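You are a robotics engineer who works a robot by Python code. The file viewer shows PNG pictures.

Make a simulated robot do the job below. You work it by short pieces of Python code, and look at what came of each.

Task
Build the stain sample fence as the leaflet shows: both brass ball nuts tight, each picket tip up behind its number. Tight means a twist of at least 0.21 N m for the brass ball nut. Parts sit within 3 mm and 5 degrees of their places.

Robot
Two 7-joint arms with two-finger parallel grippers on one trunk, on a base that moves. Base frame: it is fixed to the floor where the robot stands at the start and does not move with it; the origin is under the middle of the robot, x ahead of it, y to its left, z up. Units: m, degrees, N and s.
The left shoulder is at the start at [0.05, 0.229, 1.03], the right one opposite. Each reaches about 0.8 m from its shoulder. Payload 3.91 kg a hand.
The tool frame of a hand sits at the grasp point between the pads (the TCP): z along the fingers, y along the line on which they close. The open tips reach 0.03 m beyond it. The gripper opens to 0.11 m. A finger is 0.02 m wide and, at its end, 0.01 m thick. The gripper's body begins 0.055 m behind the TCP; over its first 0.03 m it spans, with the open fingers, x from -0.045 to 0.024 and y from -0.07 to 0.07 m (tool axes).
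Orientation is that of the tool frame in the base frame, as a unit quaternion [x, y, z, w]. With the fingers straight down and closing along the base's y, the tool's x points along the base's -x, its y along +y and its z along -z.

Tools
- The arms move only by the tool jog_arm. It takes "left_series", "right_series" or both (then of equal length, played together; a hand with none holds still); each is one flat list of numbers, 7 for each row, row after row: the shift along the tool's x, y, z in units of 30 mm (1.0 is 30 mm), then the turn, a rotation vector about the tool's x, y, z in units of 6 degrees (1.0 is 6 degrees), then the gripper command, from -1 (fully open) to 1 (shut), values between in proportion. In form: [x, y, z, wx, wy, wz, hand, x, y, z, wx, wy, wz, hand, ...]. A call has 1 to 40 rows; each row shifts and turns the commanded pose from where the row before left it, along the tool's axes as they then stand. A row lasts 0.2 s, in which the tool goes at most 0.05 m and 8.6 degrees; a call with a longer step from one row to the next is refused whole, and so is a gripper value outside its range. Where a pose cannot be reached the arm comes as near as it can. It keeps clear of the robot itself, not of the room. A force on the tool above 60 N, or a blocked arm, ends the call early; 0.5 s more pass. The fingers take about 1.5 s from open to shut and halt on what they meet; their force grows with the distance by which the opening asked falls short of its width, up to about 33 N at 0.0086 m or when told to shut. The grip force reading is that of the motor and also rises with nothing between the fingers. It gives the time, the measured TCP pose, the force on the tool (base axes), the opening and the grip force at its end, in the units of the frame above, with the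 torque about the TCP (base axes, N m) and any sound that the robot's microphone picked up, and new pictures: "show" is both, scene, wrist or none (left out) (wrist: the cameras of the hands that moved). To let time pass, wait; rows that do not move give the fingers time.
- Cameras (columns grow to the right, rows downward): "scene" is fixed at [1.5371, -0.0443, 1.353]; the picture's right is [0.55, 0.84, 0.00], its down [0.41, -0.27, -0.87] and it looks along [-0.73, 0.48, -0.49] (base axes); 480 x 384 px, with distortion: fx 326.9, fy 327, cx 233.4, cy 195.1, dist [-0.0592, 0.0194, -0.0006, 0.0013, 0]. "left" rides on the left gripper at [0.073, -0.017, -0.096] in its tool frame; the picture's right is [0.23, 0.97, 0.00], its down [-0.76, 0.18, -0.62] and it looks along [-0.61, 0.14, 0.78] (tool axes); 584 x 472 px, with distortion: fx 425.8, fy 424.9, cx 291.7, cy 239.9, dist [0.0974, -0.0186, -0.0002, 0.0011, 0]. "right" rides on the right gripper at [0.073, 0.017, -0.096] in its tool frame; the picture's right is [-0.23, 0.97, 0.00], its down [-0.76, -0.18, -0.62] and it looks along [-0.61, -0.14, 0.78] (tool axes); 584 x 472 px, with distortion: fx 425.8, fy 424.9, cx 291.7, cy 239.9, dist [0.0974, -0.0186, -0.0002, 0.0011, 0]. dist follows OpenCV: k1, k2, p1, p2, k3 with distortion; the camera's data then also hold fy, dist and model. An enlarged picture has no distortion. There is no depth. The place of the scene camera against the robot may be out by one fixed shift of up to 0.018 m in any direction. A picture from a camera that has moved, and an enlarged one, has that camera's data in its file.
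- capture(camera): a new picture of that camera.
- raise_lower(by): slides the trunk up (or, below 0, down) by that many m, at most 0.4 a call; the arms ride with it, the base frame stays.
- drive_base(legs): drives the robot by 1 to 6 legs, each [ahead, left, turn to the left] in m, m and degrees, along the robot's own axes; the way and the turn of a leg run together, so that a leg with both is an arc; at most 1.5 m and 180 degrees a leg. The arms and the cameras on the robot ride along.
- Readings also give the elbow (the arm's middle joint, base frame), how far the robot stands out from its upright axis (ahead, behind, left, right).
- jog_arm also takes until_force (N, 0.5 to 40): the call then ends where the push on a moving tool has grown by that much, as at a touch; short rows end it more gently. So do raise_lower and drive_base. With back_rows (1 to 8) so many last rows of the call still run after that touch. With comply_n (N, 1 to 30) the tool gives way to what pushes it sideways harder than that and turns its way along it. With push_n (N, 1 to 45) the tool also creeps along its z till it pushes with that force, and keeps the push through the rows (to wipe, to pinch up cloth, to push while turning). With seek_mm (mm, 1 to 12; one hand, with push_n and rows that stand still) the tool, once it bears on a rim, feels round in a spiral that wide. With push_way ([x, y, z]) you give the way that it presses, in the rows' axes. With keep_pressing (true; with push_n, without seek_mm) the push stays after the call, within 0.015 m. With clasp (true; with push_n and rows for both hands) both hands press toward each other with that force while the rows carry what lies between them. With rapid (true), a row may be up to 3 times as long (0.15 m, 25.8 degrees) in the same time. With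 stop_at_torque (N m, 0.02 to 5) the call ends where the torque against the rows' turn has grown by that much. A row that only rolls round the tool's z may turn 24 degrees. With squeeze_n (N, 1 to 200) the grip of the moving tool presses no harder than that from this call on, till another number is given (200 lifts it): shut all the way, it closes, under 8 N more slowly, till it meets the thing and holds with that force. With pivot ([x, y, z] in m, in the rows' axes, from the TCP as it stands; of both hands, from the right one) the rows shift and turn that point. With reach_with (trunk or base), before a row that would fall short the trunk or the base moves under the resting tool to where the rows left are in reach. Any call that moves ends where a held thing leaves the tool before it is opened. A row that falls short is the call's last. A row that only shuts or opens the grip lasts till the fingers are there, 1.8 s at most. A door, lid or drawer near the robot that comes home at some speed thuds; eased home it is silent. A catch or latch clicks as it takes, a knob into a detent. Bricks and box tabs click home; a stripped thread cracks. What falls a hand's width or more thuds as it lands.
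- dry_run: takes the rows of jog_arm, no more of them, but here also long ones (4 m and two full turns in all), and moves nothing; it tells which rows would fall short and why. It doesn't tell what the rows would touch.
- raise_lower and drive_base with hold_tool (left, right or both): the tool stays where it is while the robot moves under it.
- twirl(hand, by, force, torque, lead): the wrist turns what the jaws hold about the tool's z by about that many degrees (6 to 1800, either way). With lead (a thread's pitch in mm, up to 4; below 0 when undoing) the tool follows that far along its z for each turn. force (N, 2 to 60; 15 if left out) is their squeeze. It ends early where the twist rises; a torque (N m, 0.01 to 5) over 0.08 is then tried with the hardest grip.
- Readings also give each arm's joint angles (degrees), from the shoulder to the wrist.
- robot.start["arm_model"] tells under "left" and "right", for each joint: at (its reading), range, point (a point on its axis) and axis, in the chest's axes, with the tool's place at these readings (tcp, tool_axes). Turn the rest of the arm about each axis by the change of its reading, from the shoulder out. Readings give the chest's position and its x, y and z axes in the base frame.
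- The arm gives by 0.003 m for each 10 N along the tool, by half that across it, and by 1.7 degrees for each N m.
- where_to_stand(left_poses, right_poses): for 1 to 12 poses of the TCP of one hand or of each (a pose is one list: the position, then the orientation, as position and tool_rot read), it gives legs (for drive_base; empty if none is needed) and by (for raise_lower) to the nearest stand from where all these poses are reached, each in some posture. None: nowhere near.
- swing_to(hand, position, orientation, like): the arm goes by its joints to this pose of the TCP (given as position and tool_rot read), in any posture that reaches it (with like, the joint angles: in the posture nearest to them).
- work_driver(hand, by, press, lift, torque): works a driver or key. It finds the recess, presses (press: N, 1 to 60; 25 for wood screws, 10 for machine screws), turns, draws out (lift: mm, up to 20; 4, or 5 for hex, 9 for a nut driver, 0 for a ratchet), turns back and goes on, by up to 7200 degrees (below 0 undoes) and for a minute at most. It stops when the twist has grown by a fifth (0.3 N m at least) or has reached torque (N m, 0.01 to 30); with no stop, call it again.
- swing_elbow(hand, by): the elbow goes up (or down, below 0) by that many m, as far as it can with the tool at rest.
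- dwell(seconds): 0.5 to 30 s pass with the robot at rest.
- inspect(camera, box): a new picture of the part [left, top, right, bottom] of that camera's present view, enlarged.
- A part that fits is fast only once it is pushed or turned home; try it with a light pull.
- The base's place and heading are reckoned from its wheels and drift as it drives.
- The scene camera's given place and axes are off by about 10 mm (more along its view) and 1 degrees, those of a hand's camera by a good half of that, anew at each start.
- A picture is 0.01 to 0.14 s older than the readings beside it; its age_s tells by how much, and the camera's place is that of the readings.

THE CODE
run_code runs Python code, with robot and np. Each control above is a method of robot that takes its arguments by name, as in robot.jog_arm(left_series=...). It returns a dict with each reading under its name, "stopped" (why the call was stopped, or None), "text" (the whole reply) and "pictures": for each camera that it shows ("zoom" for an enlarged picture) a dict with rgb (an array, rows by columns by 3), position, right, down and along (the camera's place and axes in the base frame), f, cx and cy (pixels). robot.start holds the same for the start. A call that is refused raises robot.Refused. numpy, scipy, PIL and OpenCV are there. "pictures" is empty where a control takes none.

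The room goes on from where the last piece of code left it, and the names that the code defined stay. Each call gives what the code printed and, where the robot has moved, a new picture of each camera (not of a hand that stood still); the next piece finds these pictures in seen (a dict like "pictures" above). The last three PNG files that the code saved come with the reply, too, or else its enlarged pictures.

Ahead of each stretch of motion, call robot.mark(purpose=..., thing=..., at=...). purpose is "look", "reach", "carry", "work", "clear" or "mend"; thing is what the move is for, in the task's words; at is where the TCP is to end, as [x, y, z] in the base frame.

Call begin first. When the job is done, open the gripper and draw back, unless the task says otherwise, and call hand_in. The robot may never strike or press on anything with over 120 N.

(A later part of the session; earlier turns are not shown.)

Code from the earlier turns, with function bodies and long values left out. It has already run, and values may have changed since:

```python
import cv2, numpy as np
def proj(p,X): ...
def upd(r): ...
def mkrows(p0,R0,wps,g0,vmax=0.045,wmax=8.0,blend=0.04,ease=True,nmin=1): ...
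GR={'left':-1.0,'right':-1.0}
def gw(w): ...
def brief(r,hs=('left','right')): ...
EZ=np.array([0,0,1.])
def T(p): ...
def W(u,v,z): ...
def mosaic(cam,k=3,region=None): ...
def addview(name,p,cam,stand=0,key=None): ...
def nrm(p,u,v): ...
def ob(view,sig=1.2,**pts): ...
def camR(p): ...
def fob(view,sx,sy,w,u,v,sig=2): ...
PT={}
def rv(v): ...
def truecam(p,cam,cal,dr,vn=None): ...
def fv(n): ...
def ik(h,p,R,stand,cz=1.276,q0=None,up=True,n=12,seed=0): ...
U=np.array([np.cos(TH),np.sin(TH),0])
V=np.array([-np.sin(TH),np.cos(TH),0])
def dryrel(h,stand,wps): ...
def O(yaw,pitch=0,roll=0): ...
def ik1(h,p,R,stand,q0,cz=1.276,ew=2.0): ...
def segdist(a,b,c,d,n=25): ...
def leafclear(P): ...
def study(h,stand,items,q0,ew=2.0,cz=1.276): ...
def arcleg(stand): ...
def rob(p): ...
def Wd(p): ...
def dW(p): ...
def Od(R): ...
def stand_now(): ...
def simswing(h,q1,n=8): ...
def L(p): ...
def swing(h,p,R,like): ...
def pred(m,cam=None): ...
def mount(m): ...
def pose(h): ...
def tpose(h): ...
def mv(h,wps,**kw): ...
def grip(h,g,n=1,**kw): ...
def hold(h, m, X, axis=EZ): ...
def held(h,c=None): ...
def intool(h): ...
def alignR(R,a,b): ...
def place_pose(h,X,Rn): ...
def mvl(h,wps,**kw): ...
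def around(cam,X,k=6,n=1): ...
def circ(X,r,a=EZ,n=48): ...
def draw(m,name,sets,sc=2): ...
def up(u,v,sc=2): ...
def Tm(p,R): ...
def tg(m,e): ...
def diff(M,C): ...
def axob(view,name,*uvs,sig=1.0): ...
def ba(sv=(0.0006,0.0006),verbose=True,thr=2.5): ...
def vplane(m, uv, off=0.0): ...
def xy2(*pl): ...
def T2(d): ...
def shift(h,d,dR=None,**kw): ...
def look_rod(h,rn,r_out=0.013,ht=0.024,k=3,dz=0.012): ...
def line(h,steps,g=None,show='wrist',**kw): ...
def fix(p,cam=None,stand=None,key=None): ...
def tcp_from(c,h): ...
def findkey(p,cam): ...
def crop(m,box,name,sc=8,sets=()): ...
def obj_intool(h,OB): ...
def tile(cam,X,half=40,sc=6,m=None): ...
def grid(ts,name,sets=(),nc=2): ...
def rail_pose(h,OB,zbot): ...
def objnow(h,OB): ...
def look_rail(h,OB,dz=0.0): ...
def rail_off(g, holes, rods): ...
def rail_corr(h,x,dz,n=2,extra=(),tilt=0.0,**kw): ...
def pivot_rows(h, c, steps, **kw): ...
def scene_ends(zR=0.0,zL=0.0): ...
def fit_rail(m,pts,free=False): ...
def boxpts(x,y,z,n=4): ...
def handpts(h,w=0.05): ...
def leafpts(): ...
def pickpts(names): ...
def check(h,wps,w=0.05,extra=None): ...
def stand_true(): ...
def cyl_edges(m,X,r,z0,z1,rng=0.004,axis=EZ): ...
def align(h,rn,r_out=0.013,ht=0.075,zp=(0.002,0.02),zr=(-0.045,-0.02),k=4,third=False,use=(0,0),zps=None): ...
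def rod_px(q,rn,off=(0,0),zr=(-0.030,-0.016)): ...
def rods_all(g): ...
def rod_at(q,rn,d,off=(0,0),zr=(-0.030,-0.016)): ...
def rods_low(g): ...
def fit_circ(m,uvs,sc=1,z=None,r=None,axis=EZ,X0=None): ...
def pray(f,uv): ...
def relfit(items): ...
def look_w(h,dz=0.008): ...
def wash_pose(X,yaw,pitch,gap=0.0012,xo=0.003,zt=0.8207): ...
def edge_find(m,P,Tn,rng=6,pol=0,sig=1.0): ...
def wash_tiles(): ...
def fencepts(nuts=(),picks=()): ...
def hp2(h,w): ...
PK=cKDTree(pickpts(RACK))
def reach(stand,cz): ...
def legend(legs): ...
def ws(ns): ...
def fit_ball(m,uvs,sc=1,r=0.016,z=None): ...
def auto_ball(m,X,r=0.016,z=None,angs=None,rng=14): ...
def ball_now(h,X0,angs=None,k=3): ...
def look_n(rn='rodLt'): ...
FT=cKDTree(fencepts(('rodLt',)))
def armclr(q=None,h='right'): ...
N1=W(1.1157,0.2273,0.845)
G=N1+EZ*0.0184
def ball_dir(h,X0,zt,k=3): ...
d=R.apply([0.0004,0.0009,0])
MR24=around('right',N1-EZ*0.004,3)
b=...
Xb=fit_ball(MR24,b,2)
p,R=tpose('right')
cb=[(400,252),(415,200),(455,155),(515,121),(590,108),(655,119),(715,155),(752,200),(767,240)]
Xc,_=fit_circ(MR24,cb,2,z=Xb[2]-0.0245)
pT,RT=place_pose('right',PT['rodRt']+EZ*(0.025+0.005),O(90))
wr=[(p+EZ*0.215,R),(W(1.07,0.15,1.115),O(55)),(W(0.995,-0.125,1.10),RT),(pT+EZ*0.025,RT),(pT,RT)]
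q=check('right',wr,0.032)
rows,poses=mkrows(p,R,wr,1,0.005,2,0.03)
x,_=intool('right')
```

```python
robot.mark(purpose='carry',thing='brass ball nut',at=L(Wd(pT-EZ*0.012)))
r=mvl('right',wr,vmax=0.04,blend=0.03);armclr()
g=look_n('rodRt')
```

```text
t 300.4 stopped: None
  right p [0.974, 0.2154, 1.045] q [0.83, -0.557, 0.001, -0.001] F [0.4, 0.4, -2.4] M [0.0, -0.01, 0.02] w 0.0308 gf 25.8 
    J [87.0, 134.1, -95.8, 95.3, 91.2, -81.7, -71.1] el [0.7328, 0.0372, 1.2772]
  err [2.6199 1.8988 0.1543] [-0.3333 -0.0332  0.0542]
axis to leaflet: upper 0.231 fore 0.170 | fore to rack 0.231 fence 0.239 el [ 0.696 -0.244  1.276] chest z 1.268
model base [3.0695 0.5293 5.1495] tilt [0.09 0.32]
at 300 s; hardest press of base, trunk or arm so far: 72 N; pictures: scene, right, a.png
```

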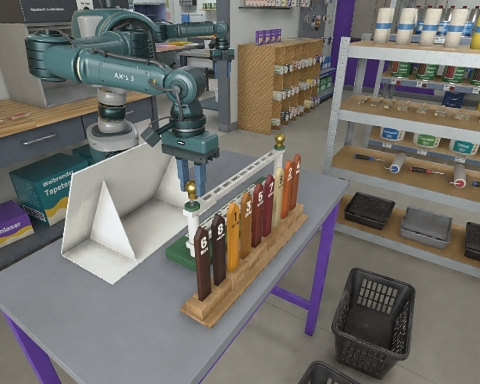

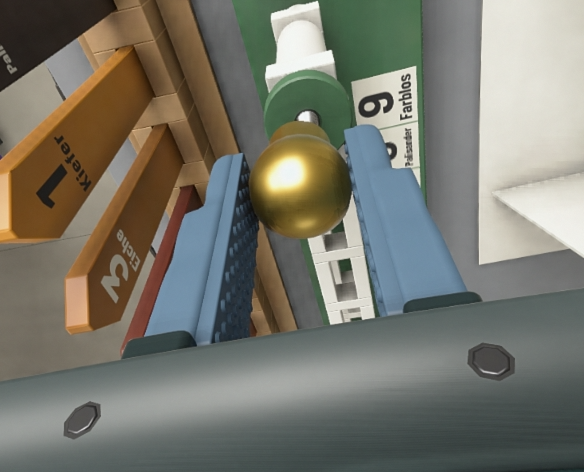

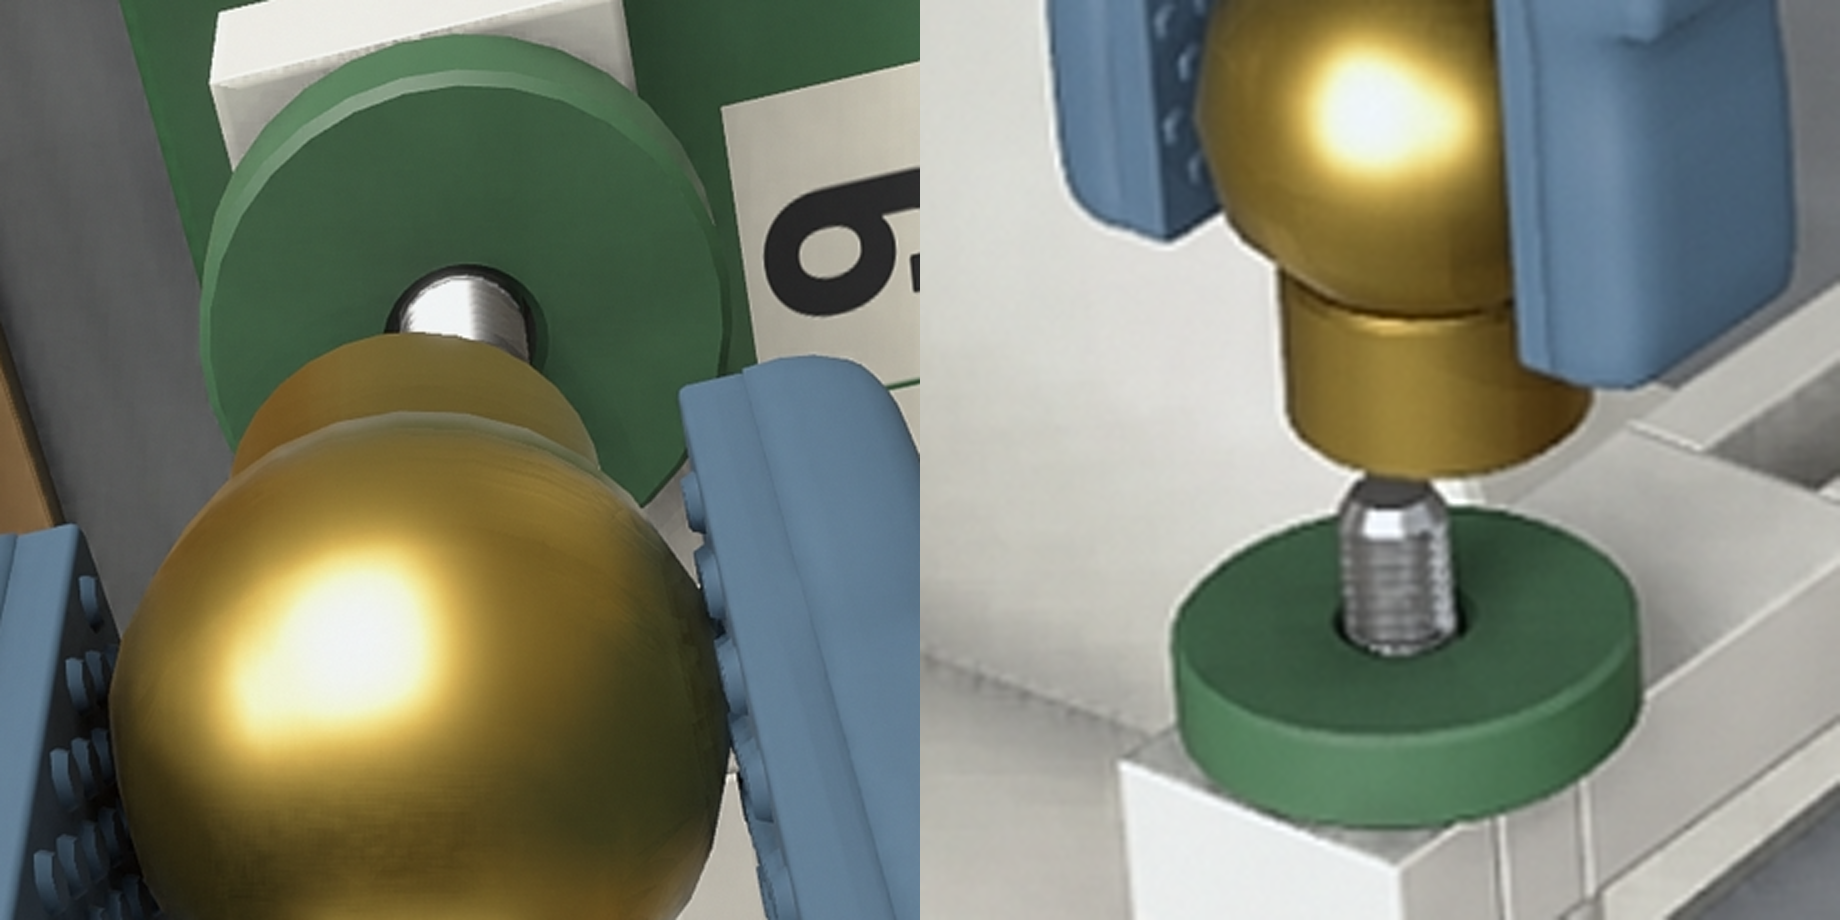

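```python
q=g[0]
Xwsh,_=fit_circ(q,[(211,340),(215,280),(235,215),(275,160),(330,116),(400,92),(465,85),(530,93),(595,120),(655,168),(700,235),(722,300),(722,360),(700,430),(215,390)],1,r=0.0164)
Xc,_=fit_circ(q,[(232,472),(245,430),(275,385),(320,352),(370,336),(420,332),(470,338),(520,358),(560,392),(588,435),(599,468)],1,z=held('right')[0][2]-0.0245)
X,a=held('right');print((T(X)-T(Xwsh))*1000,(T(Xc)-T(Xwsh))*1000,proj(fix(q),Xwsh))
s=dict(g[1],cx=g[1]['cx']-920);Bt=X-a*0.025
n,er=cyl_edges(s,PT['rodRt'],0.004,-0.009,-0.003);n2,ep=cyl_edges(s,Bt,0.011,0.001,0.003);print(er,ep,T2(n),n@(Bt-PT['rodRt']))
WT=PT['rodRt'].copy();WT[2]=0.9843
Xp=relfit([(q,WT,tuple(proj(fix(q),Xwsh)[0]+[-3.5,0]),proj(fix(q),Xc)[0],2),(g[1],WT,(1400.5,622),(1439,399),1)]);print((T(Xp)-T(PT['rodRt']))*1000)
```

```text
centre [ 0.9792 -0.1658  0.9839] r 16.4 rms 0.218
centre [ 0.983  -0.1643  1.0017] r 11.01 rms 0.074
[ 3.9152  1.6391 42.2469] [ 3.8324  1.4688 17.7469] [[463.4474 344.9281]]
[(np.float64(0.0004499999999999669), np.float64(11.146864203229214)), (np.float64(0.00014999999999996873), np.float64(22.105151798476403))] [(np.float64(0.0017999999999999588), np.float64(28.561777831661917)), (np.float64(0.0014499999999999609), np.float64(19.53159461934046))] [0.7428 0.6695] 0.0026344599449054044
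  res mm [0.25, 0.51]
[3.6318 1.1606 7.2249]
at 300 s; hardest press of base, trunk or arm so far: 72 N; pictures: none, as the robot has not moved
```

```python
d=-0.00365*U-0.0015*V
r=line('right',[d*0.7-0.001*EZ,d*0.3-0.002*EZ],show='none')
g=look_n('rodRt')
def scene_lat(rn):
    X,a=held('right');Bt=X-a*0.025;s=dict(g[1],cx=g[1]['cx']-920)
    n,er=cyl_edges(s,PT[rn],0.004,-0.010,-0.006);n2,ep=cyl_edges(s,Bt,0.011,0.001,0.003);print(np.round(np.array(er)*[1000,1],2),np.round(np.array(ep)*[1000,1],2),'scene lateral',(n@(Bt-PT[rn])+(ep[0][0]+ep[1][0])/2-0.0003)*1000)
scene_lat('rodRt')
```

```text
t 301.0 stopped: None
  right p [0.9703, 0.2143, 1.0417] q [0.83, -0.557, 0.001, -0.001] F [-0.6, 0.0, -1.2] M [0.03, -0.03, 0.03] w 0.0308 gf 25.6 
    J [87.0, 134.8, -96.5, 96.3, 91.0, -81.1, -70.8] el [0.7361, 0.0317, 1.2801]
  moved [-6.  -0.3 -3.2] asked [-3.6 -1.5 -3. ] at [ 0.9769 -0.1653  1.0414]
model base [-2.9824  0.3458  1.9199] tilt [0.18 0.17]
[[ 0.45 13.1 ]
 [ 0.2  25.49]] [[ 2.7  43.85]
 [ 2.4   5.88]] scene lateral 0.2661306767672948
at 301 s; hardest press of base, trunk or arm so far: 72 N; pictures: scene, right, a.png
```

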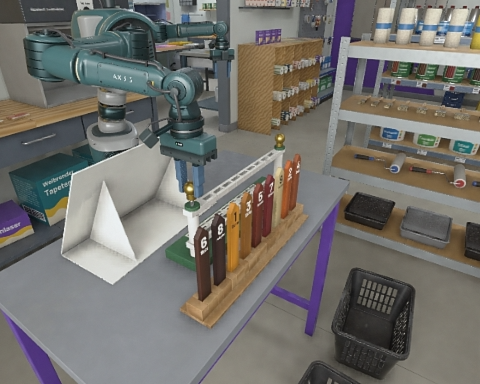

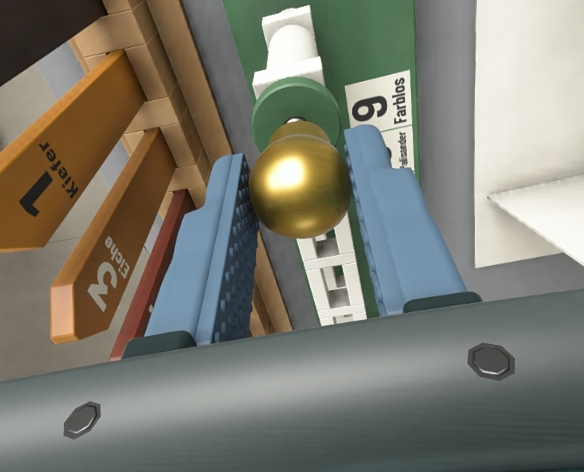

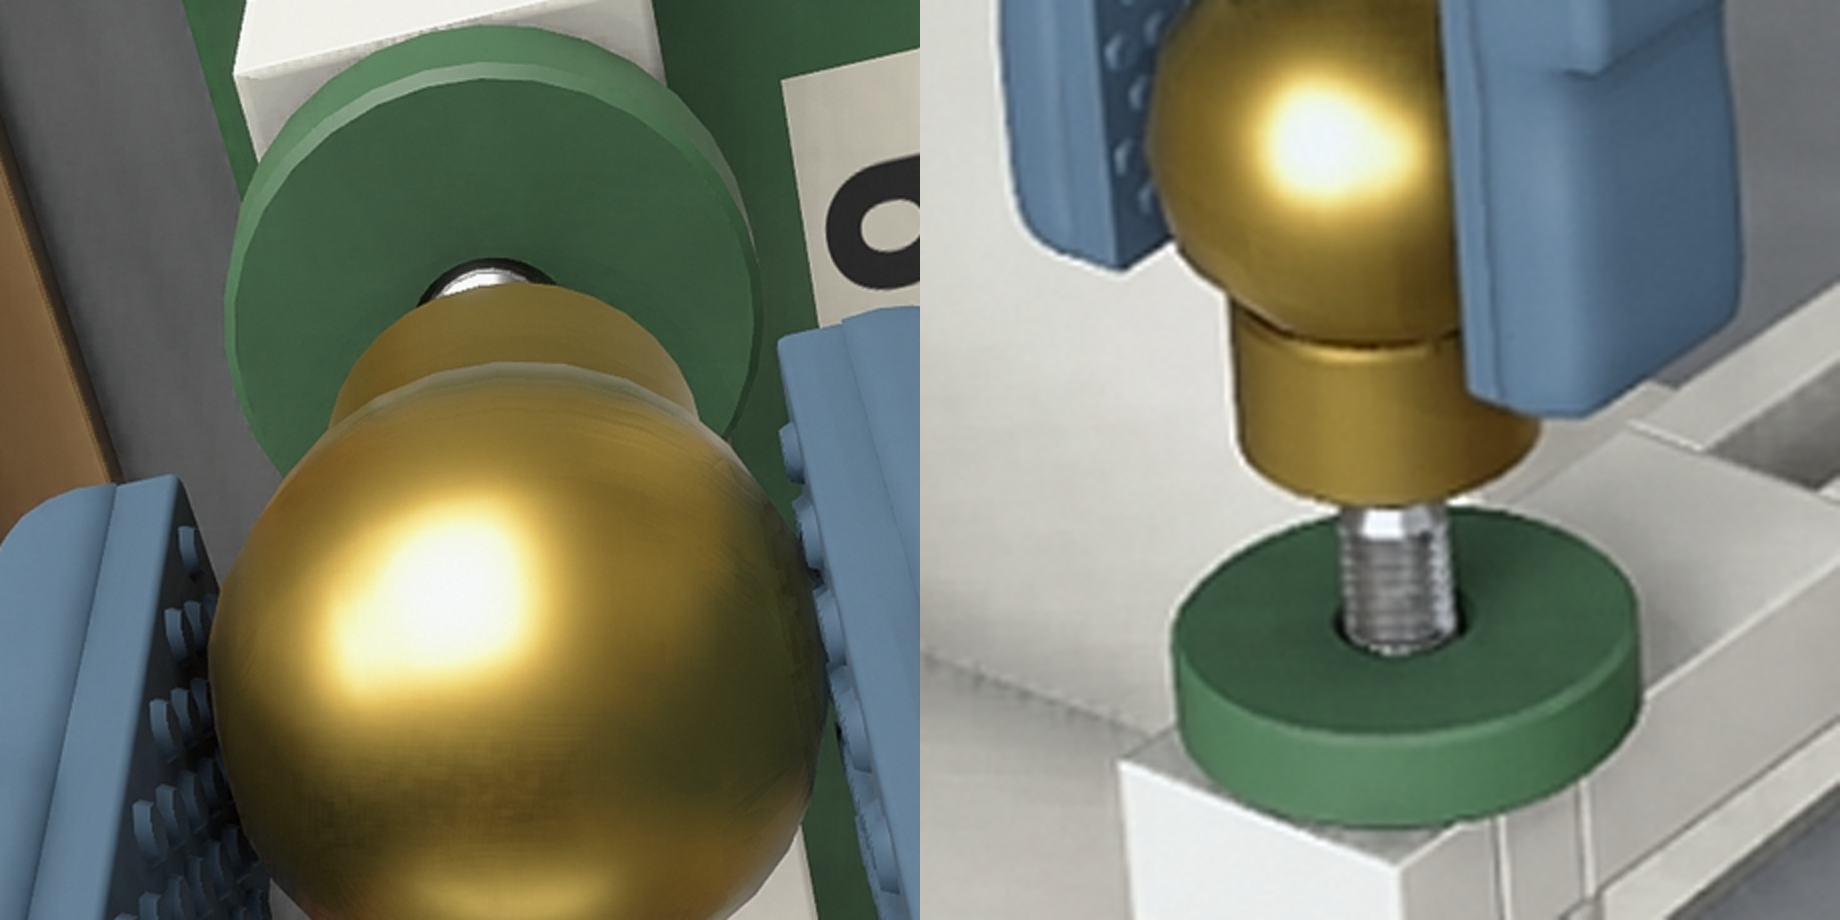

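```python
q=g[0]
Xwsh,_=fit_circ(q,[(236,335),(240,275),(260,210),(300,153),(357,108),(428,85),(493,78),(560,86),(626,114),(687,162),(731,230),(753,296),(753,356),(735,420),(242,390)],1,r=0.0164)
Xc,_=fit_circ(q,[(330,425),(343,382),(373,336),(418,303),(468,287),(518,283),(568,289),(618,309),(658,343),(686,386),(697,420)],1,z=held('right')[0][2]-0.0245)
d=T(Xc-Xwsh)*1000;print(d);lat=d[0]*0.97-d[1]*0.23-0.22;print(lat,np.linalg.solve([[0.97,-0.23],[0.743,0.67]],[lat,0.27]))
```

```text
centre [ 0.9777 -0.1658  0.9844] r 16.4 rms 0.172
centre [ 0.977  -0.1645  0.9985] r 11.0 rms 0.077
[-0.727   1.2867 14.033 ]
-1.2211555291477345 [-0.9212  1.4245]
at 301 s; hardest press of base, trunk or arm so far: 72 N; pictures: none, as the robot has not moved
```

```python
r=line('right',[0.0008*U-0.0012*V-0.0007*EZ,-0.002*EZ,-0.003*EZ,-0.002*EZ,-0.002*EZ,-0.0015*EZ],until_force=3,show='none')
g=look_n('rodRt');scene_lat('rodRt')
```

```text
t 302.8 stopped: stopped in row 6 (right hand): the force on the tool changed by as much as was asked; the commanded pose now lies on the row's line, as far along as the tool got
  right p [0.9707, 0.2124, 1.0326] q [0.83, -0.557, 0.001, -0.001] F [-0.8, -0.2, 0.2] M [0.03, 0.02, 0.04] w 0.0308 gf 25.7 
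    J [87.5, 134.6, -98.2, 95.7, 90.7, -79.7, -71.2] el [0.7317, 0.0315, 1.2758]
  moved [ 2.  -2.4 -7.9] asked [  0.8  -1.2 -11.2] at [ 0.9789 -0.1677  1.0335]
model base [-0.9201 -2.123  -6.006 ] tilt [0.1  0.21]
[[-4.8   2.49]
 [-4.35  0.94]] [[ 2.35 13.92]
 [ 1.65  0.91]] scene lateral -0.40481839762397065
at 303 s; hardest press of base, trunk or arm so far: 72 N; pictures: scene, right, a.png
```

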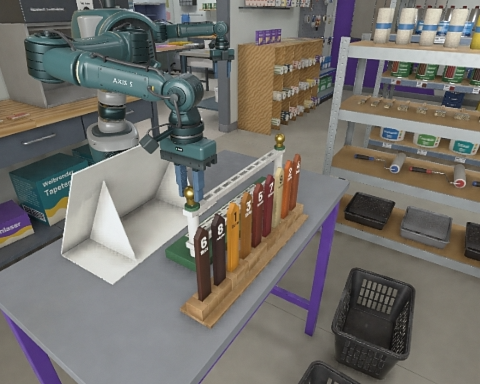

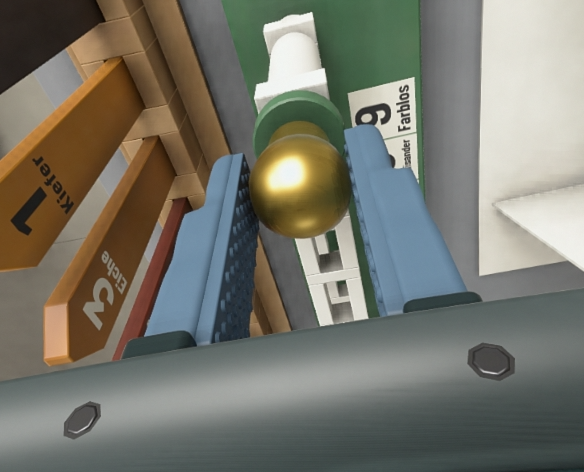

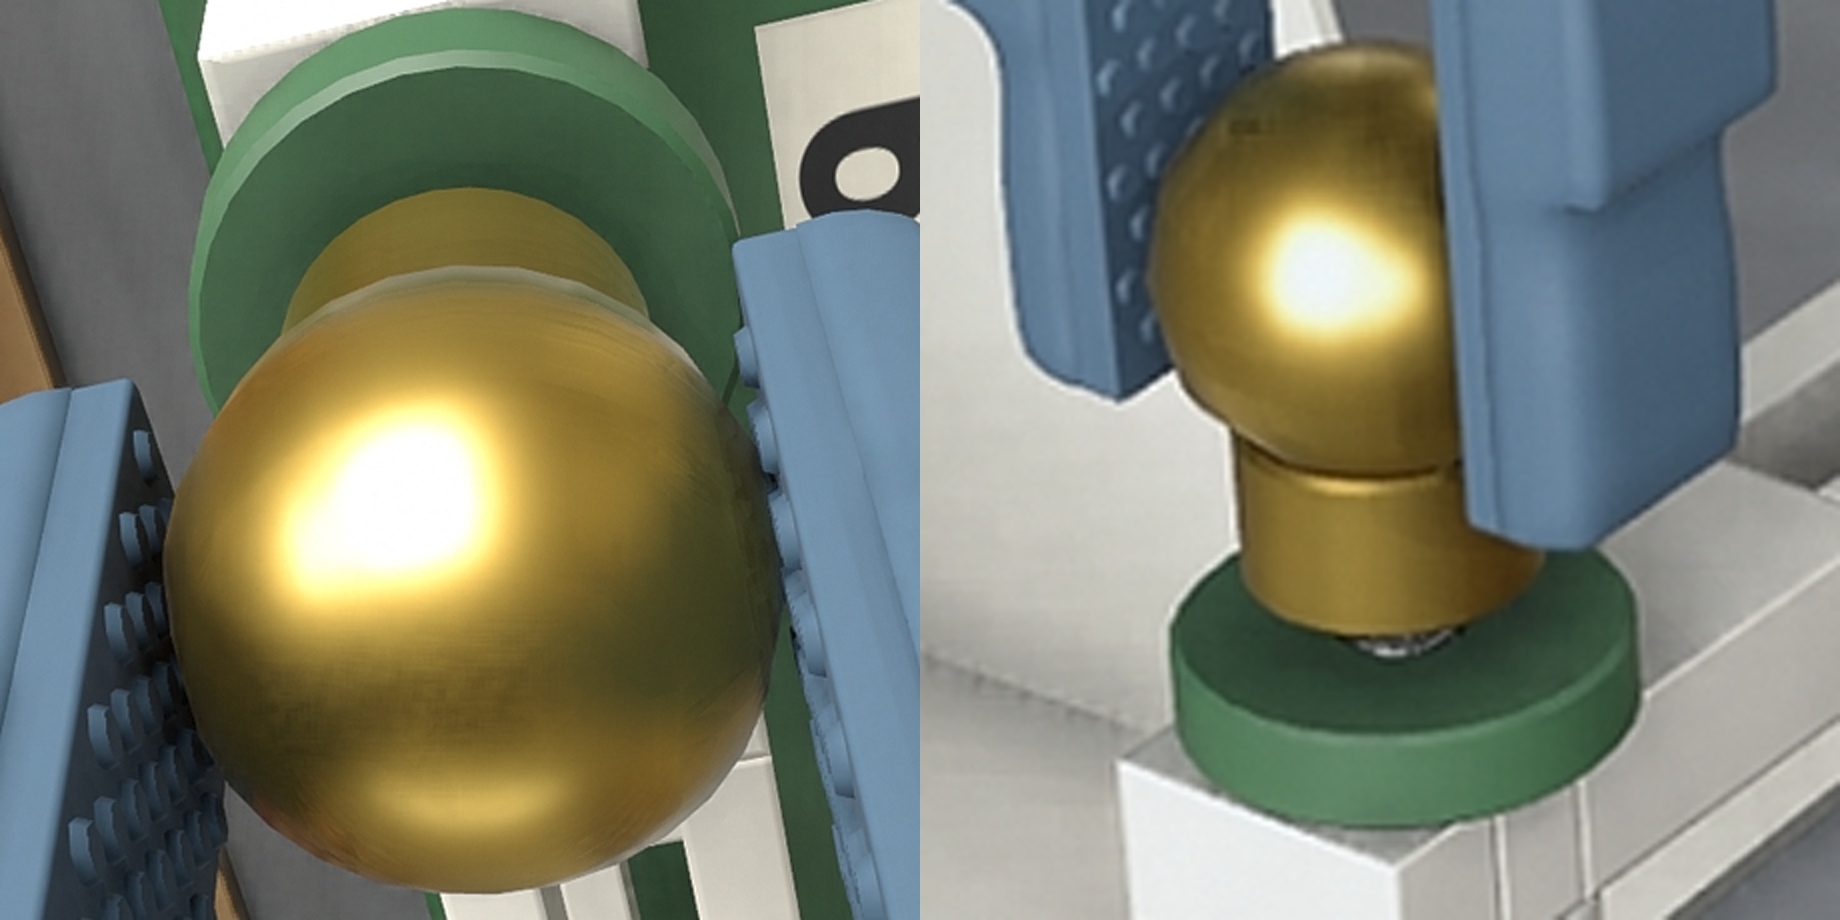

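```python
c=PT['rodRt']+EZ*0.002;MSn1=around('scene',c,6)
robot.mark(purpose='work',thing='brass ball nut',at=L(Wd(tpose('right')[0]-EZ*0.005)))
X,a=held('right');n=18
r=pivot_rows('right',X,[(-EZ*(0.0002 if i==0 else 0)-EZ*0.00125*8.3/360,-EZ*8.3) for i in range(n)],stop_at_torque=0.15)
g=grid([tile('scene',c,92,5,MSn1),tile('scene',c,92,5,around('scene',c,6))],'a.png');armclr()
x,m=ball_dir('right',held('right')[0],0);g=grid([tile('scene',c,92,5,MSn1),tile('scene',c,92,5,around('scene',c,6))],'b.png')
```

```text
t 306.9 stopped: None
  right p [0.9703, 0.2124, 1.0302] q [0.318, 0.948, -0.002, -0.001] F [-0.6, -0.2, -3.4] M [0.03, -0.05, 0.03] w 0.0308 gf 25.4 
    J [86.1, 134.2, -98.1, 95.5, 91.7, -79.1, 78.1] el [0.7354, 0.0367, 1.276]
  moved [-0.6  2.2 -1.2] turned [   0.     -0.02 -149.26]
axis to leaflet: upper 0.233 fore 0.163 | fore to rack 0.221 fence 0.226 el [ 0.695 -0.243  1.279] chest z 1.268
ball [ 0.9789 -0.1666  1.0135] r 16.0 rms 0.395
ball [ 0.9787 -0.1661  1.0141] r 16.0 rms 0.16
ball [ 0.9786 -0.1661  1.0142] r 16.0 rms 0.14
   in tool [-0.65  0.05 18.14] 30
   unbiased in tool [ 0.46  0.26 16.34]
at 307 s; hardest press of base, trunk or arm so far: 72 N; pictures: scene, right, a.png, b.png
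```

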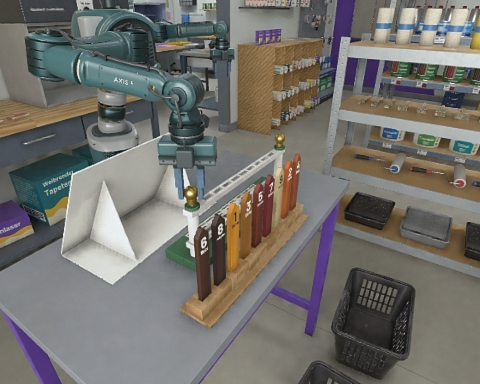

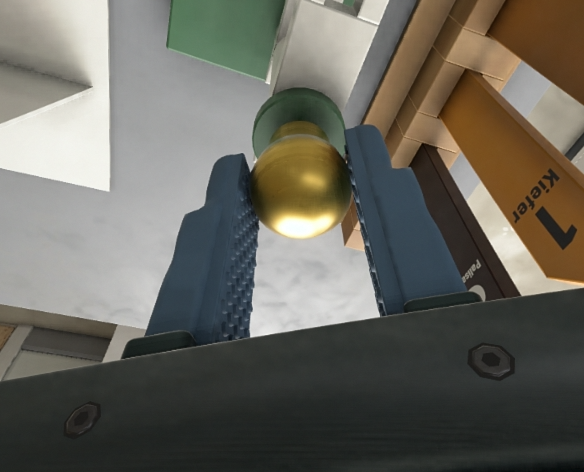

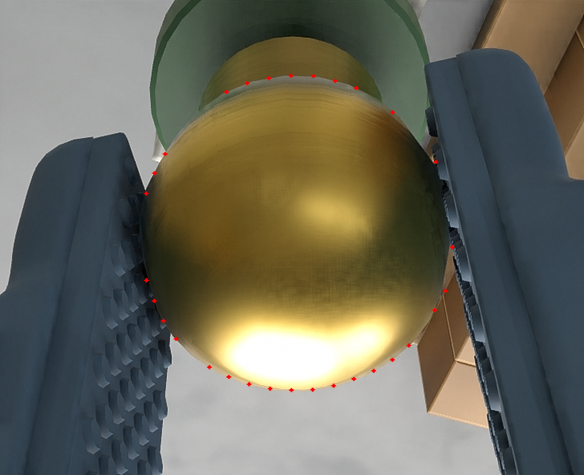

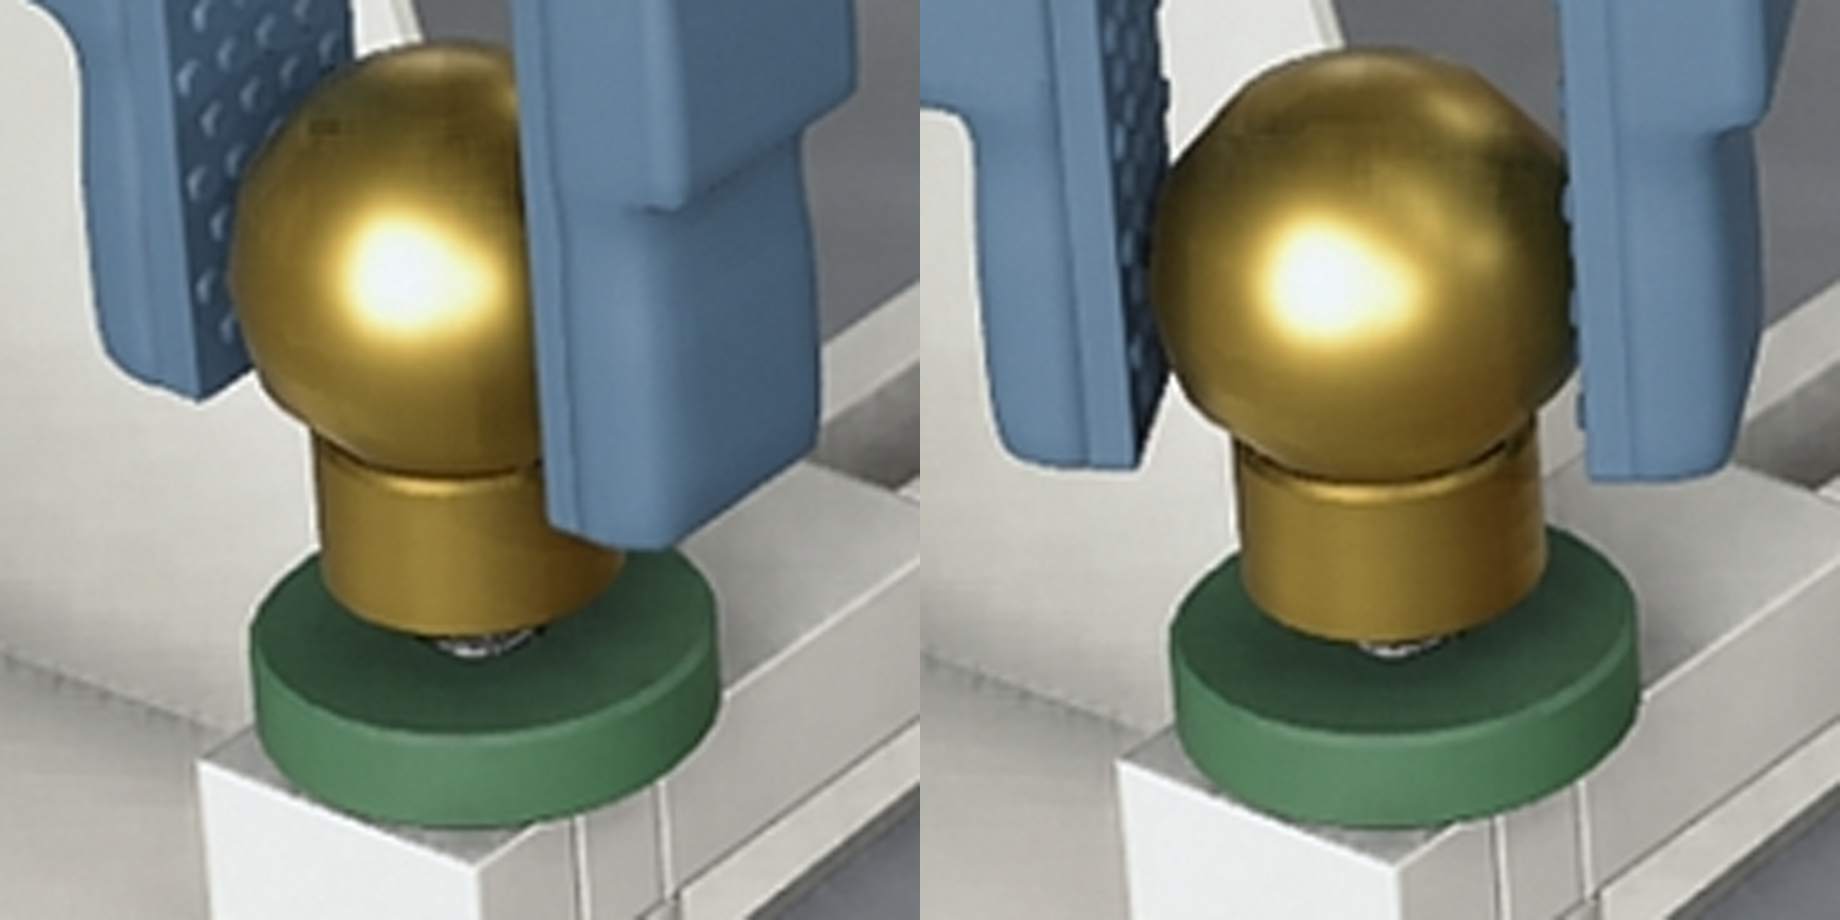

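```python
def roll_rows(deg,g):
    n=int(np.ceil(abs(deg)/23.5+0.9));w=np.ones(n);w[0]=0.55;w[-1]=0.55;w=w/w.sum()*deg
    return [[0,0,0,0,0,float(x/6),float(g)] for x in w]
def run(rows,h='right',**kw):
    r=upd(robot.jog_arm(**{h+'_series':L(np.ravel(rows))},show='none',**kw));GR[h]=rows[-1][6];brief(r,(h,));return r
go_=gw(0.041)
r=run([[0,0,0,0,0,0,go_],[-0.0008/0.03,0,0.0003/0.03,0,0,0,go_]]+roll_rows(-226,go_))
armclr();X,m=ball_now('right',W(0.9797,-0.1655,1.0145))
g=grid([tile('scene',c,92,5,MSn1),tile('scene',c,92,5,around('scene',c,6))],'b.png')
```

```text
t 310.2 stopped: None
  right p [0.971, 0.2123, 1.0308] q [0.997, 0.078, -0.003, 0.001] F [0.4, 0.1, -0.1] M [0.01, -0.01, -0.01] w 0.0405 gf 0.0 
    J [87.6, 134.2, -98.6, 95.2, 90.7, -79.9, -148.0] el [0.7342, 0.032, 1.2749]
axis to leaflet: upper 0.230 fore 0.161 | fore to rack 0.220 fence 0.225 el [ 0.695 -0.243  1.275] chest z 1.269
ball [ 0.9792 -0.1663  1.0146] r 16.0 rms 0.854
ball [ 0.9785 -0.1662  1.0136] r 16.0 rms 0.115
ball [ 0.9779 -0.1661  1.0128] r 16.0 rms 0.103
   in tool [-0.61 -0.8  18.98] 28
at 310 s; hardest press of base, trunk or arm so far: 72 N; pictures: scene, right, a.png, b.png
```

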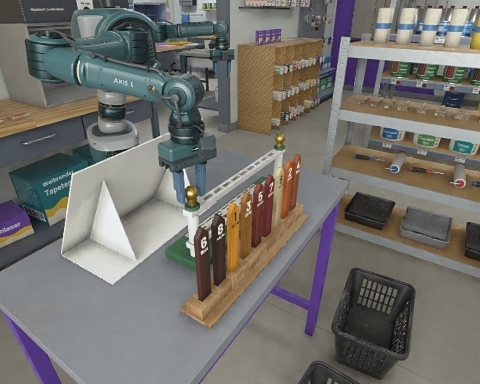

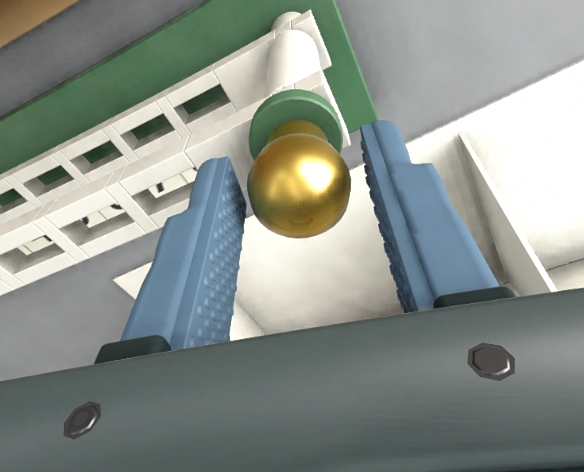

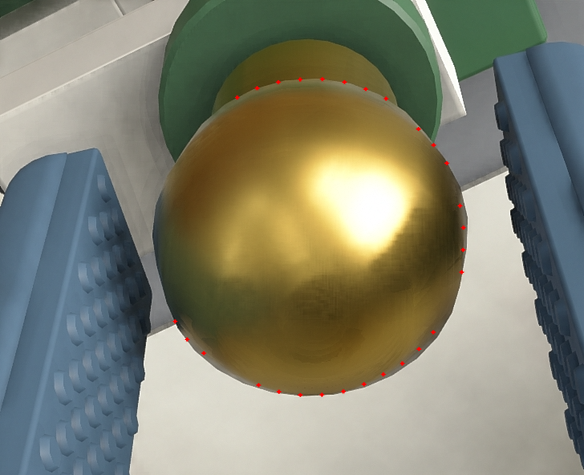

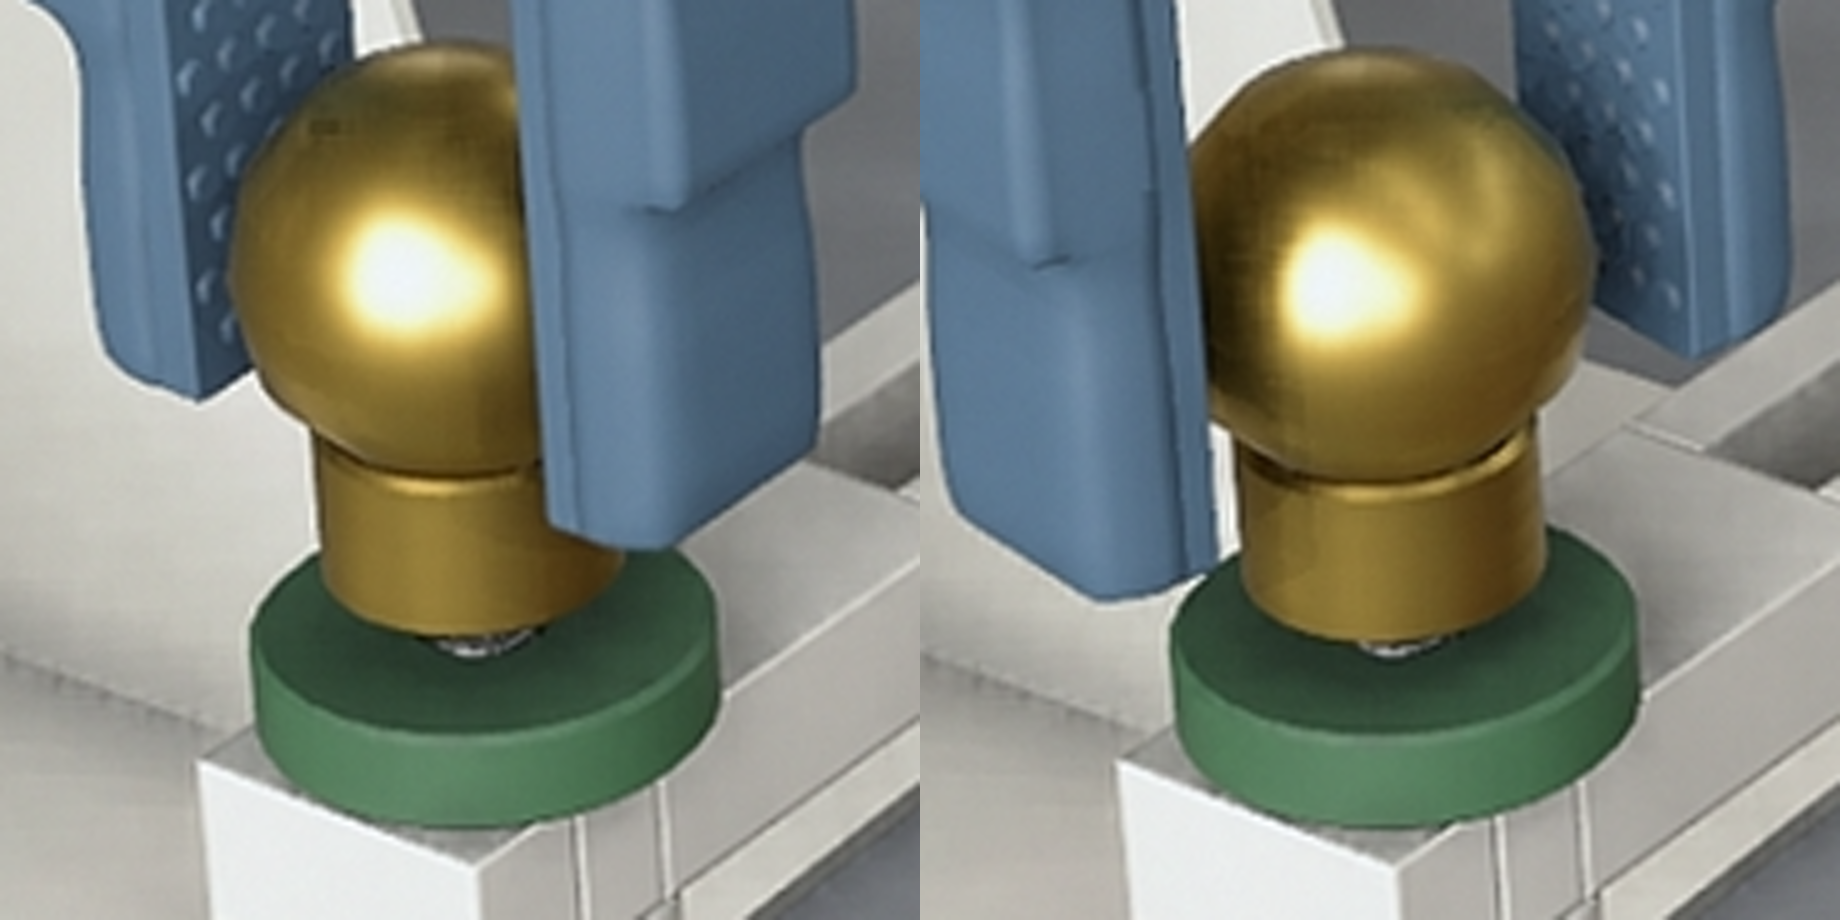

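```python
r=run([[0,-0.0005/0.03,0,0,0,0,gw(0.038)],[0,0,0,0,0,0,1],[0,0,0.0005/0.03,0,0,0,1]]+roll_rows(298,1),squeeze_n=15,stop_at_torque=0.15)
print(r['text'].split('stops so far')[1]);armclr()
g=grid([tile('scene',c,92,5,MSn1),tile('scene',c,92,5,around('scene',c,6))],'b.png')
```

```text
t 314.5 stopped: None
  right p [0.971, 0.2124, 1.0311] q [0.816, 0.579, -0.001, -0.002] F [0.0, -0.1, -0.5] M [-0.01, 0.01, 0.04] w 0.0306 gf 12.3 
    J [85.4, 134.1, -98.4, 95.2, 92.4, -78.2, 150.0] el [0.7385, 0.0326, 1.2813]
: 2
axis to leaflet: upper 0.235 fore 0.165 | fore to rack 0.220 fence 0.225 el [ 0.696 -0.243  1.282] chest z 1.269
at 314 s; hardest press of base, trunk or arm so far: 72 N; pictures: scene, right, b.png
```

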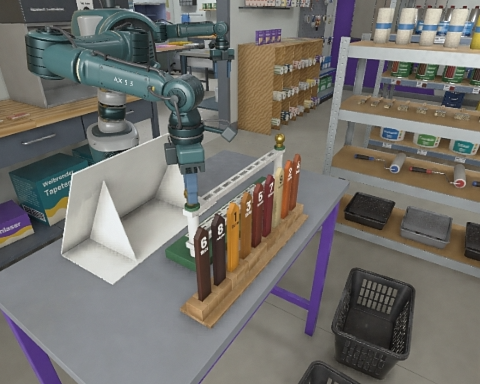

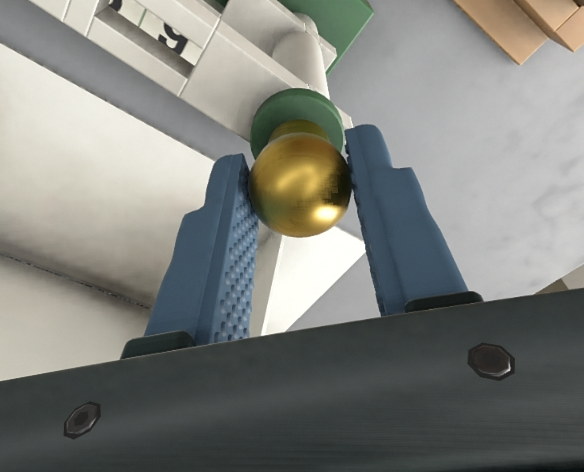

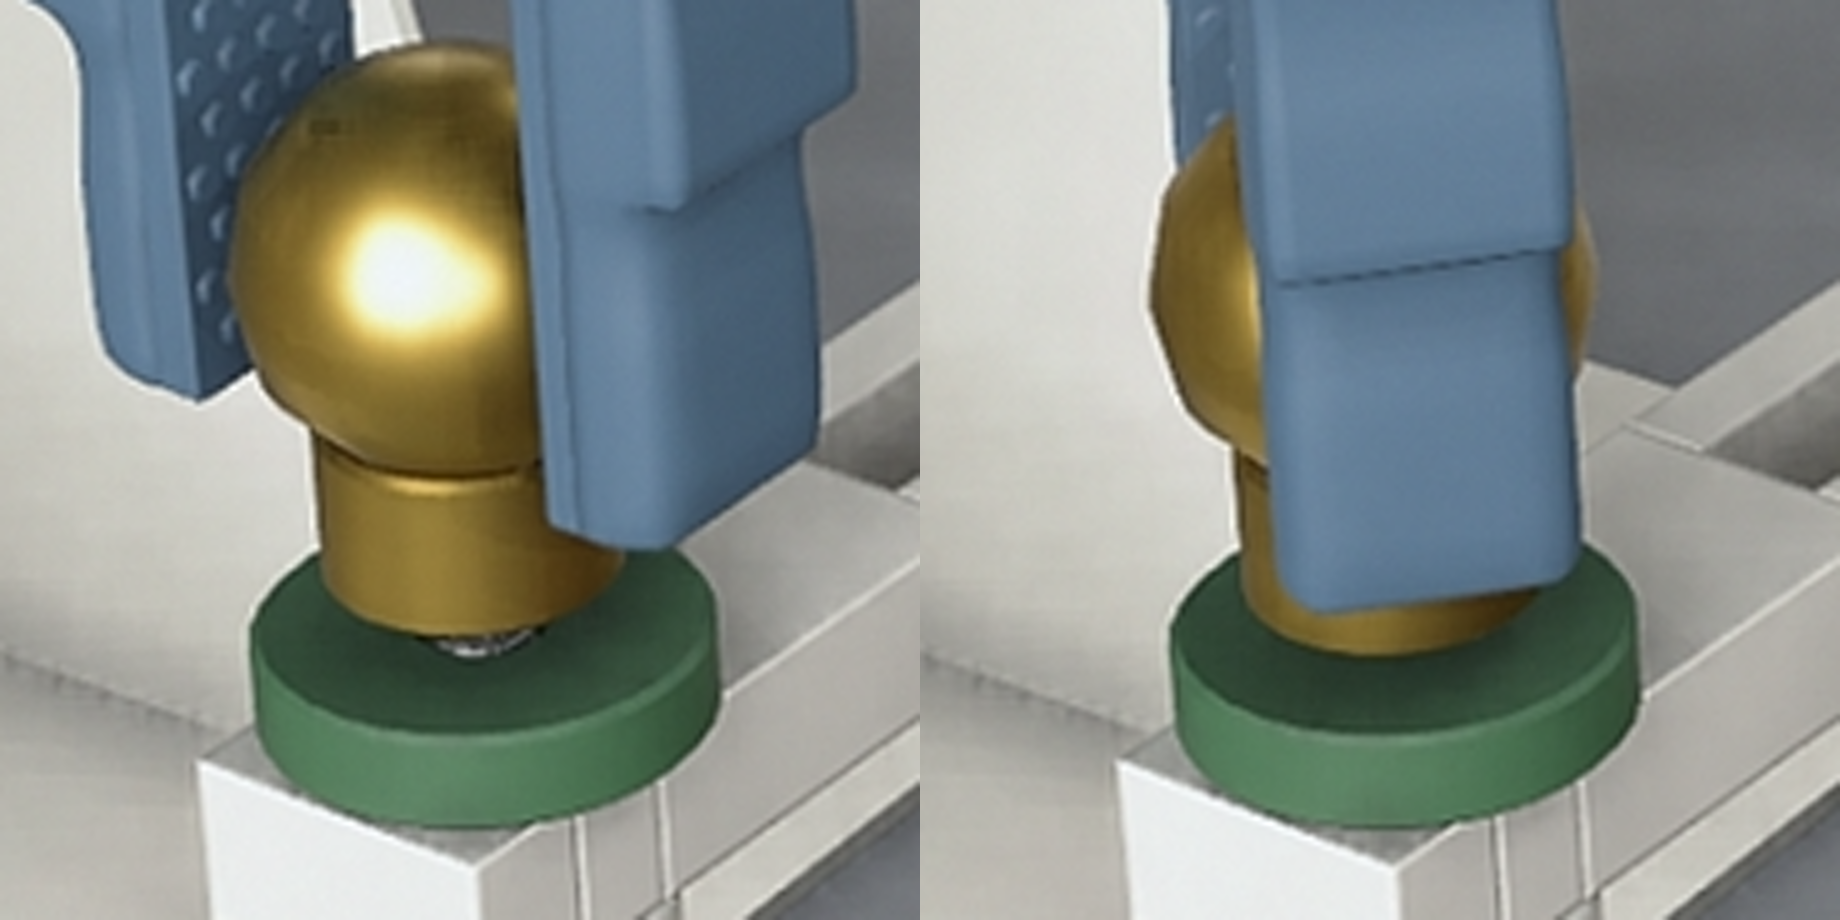

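```python
def stroke(back,fwd):
    r=run([[0,0,0,0,0,0,go_],[0,0,0.0005/0.03,0,0,0,go_]]+roll_rows(-back,go_)+[[0,0,0,0,0,0,1],[0,0,0.0005/0.03,0,0,0,1]]+roll_rows(fwd,1),squeeze_n=15,stop_at_torque=0.15);return r
for i in range(2):
    r=stroke(298,298)
    if r['stopped']: break
armclr()
g=grid([tile('scene',c,92,5,MSn1),tile('scene',c,92,5,around('scene',c,6))],'b.png')
```

```text
t 322.7 stopped: None
  right p [0.9697, 0.2115, 1.0302] q [0.814, 0.58, -0.002, -0.001] F [-0.2, 0.5, 0.3] M [0.03, 0.02, -0.02] w 0.0306 gf 13.0 
    J [85.2, 134.0, -98.4, 95.1, 92.6, -78.2, 149.8] el [0.7369, 0.0345, 1.2813]
t 331.0 stopped: None
  right p [0.9698, 0.2116, 1.0298] q [0.815, 0.58, -0.001, -0.003] F [-0.1, 0.3, -1.3] M [0.0, 0.11, -0.05] w 0.0306 gf 12.3 
    J [85.7, 134.0, -98.6, 95.1, 92.3, -78.2, 149.8] el [0.7333, 0.035, 1.2831]
axis to leaflet: upper 0.233 fore 0.163 | fore to rack 0.218 fence 0.223 el [ 0.697 -0.243  1.28 ] chest z 1.268
at 331 s; hardest press of base, trunk or arm so far: 72 N; pictures: scene, b.png
```

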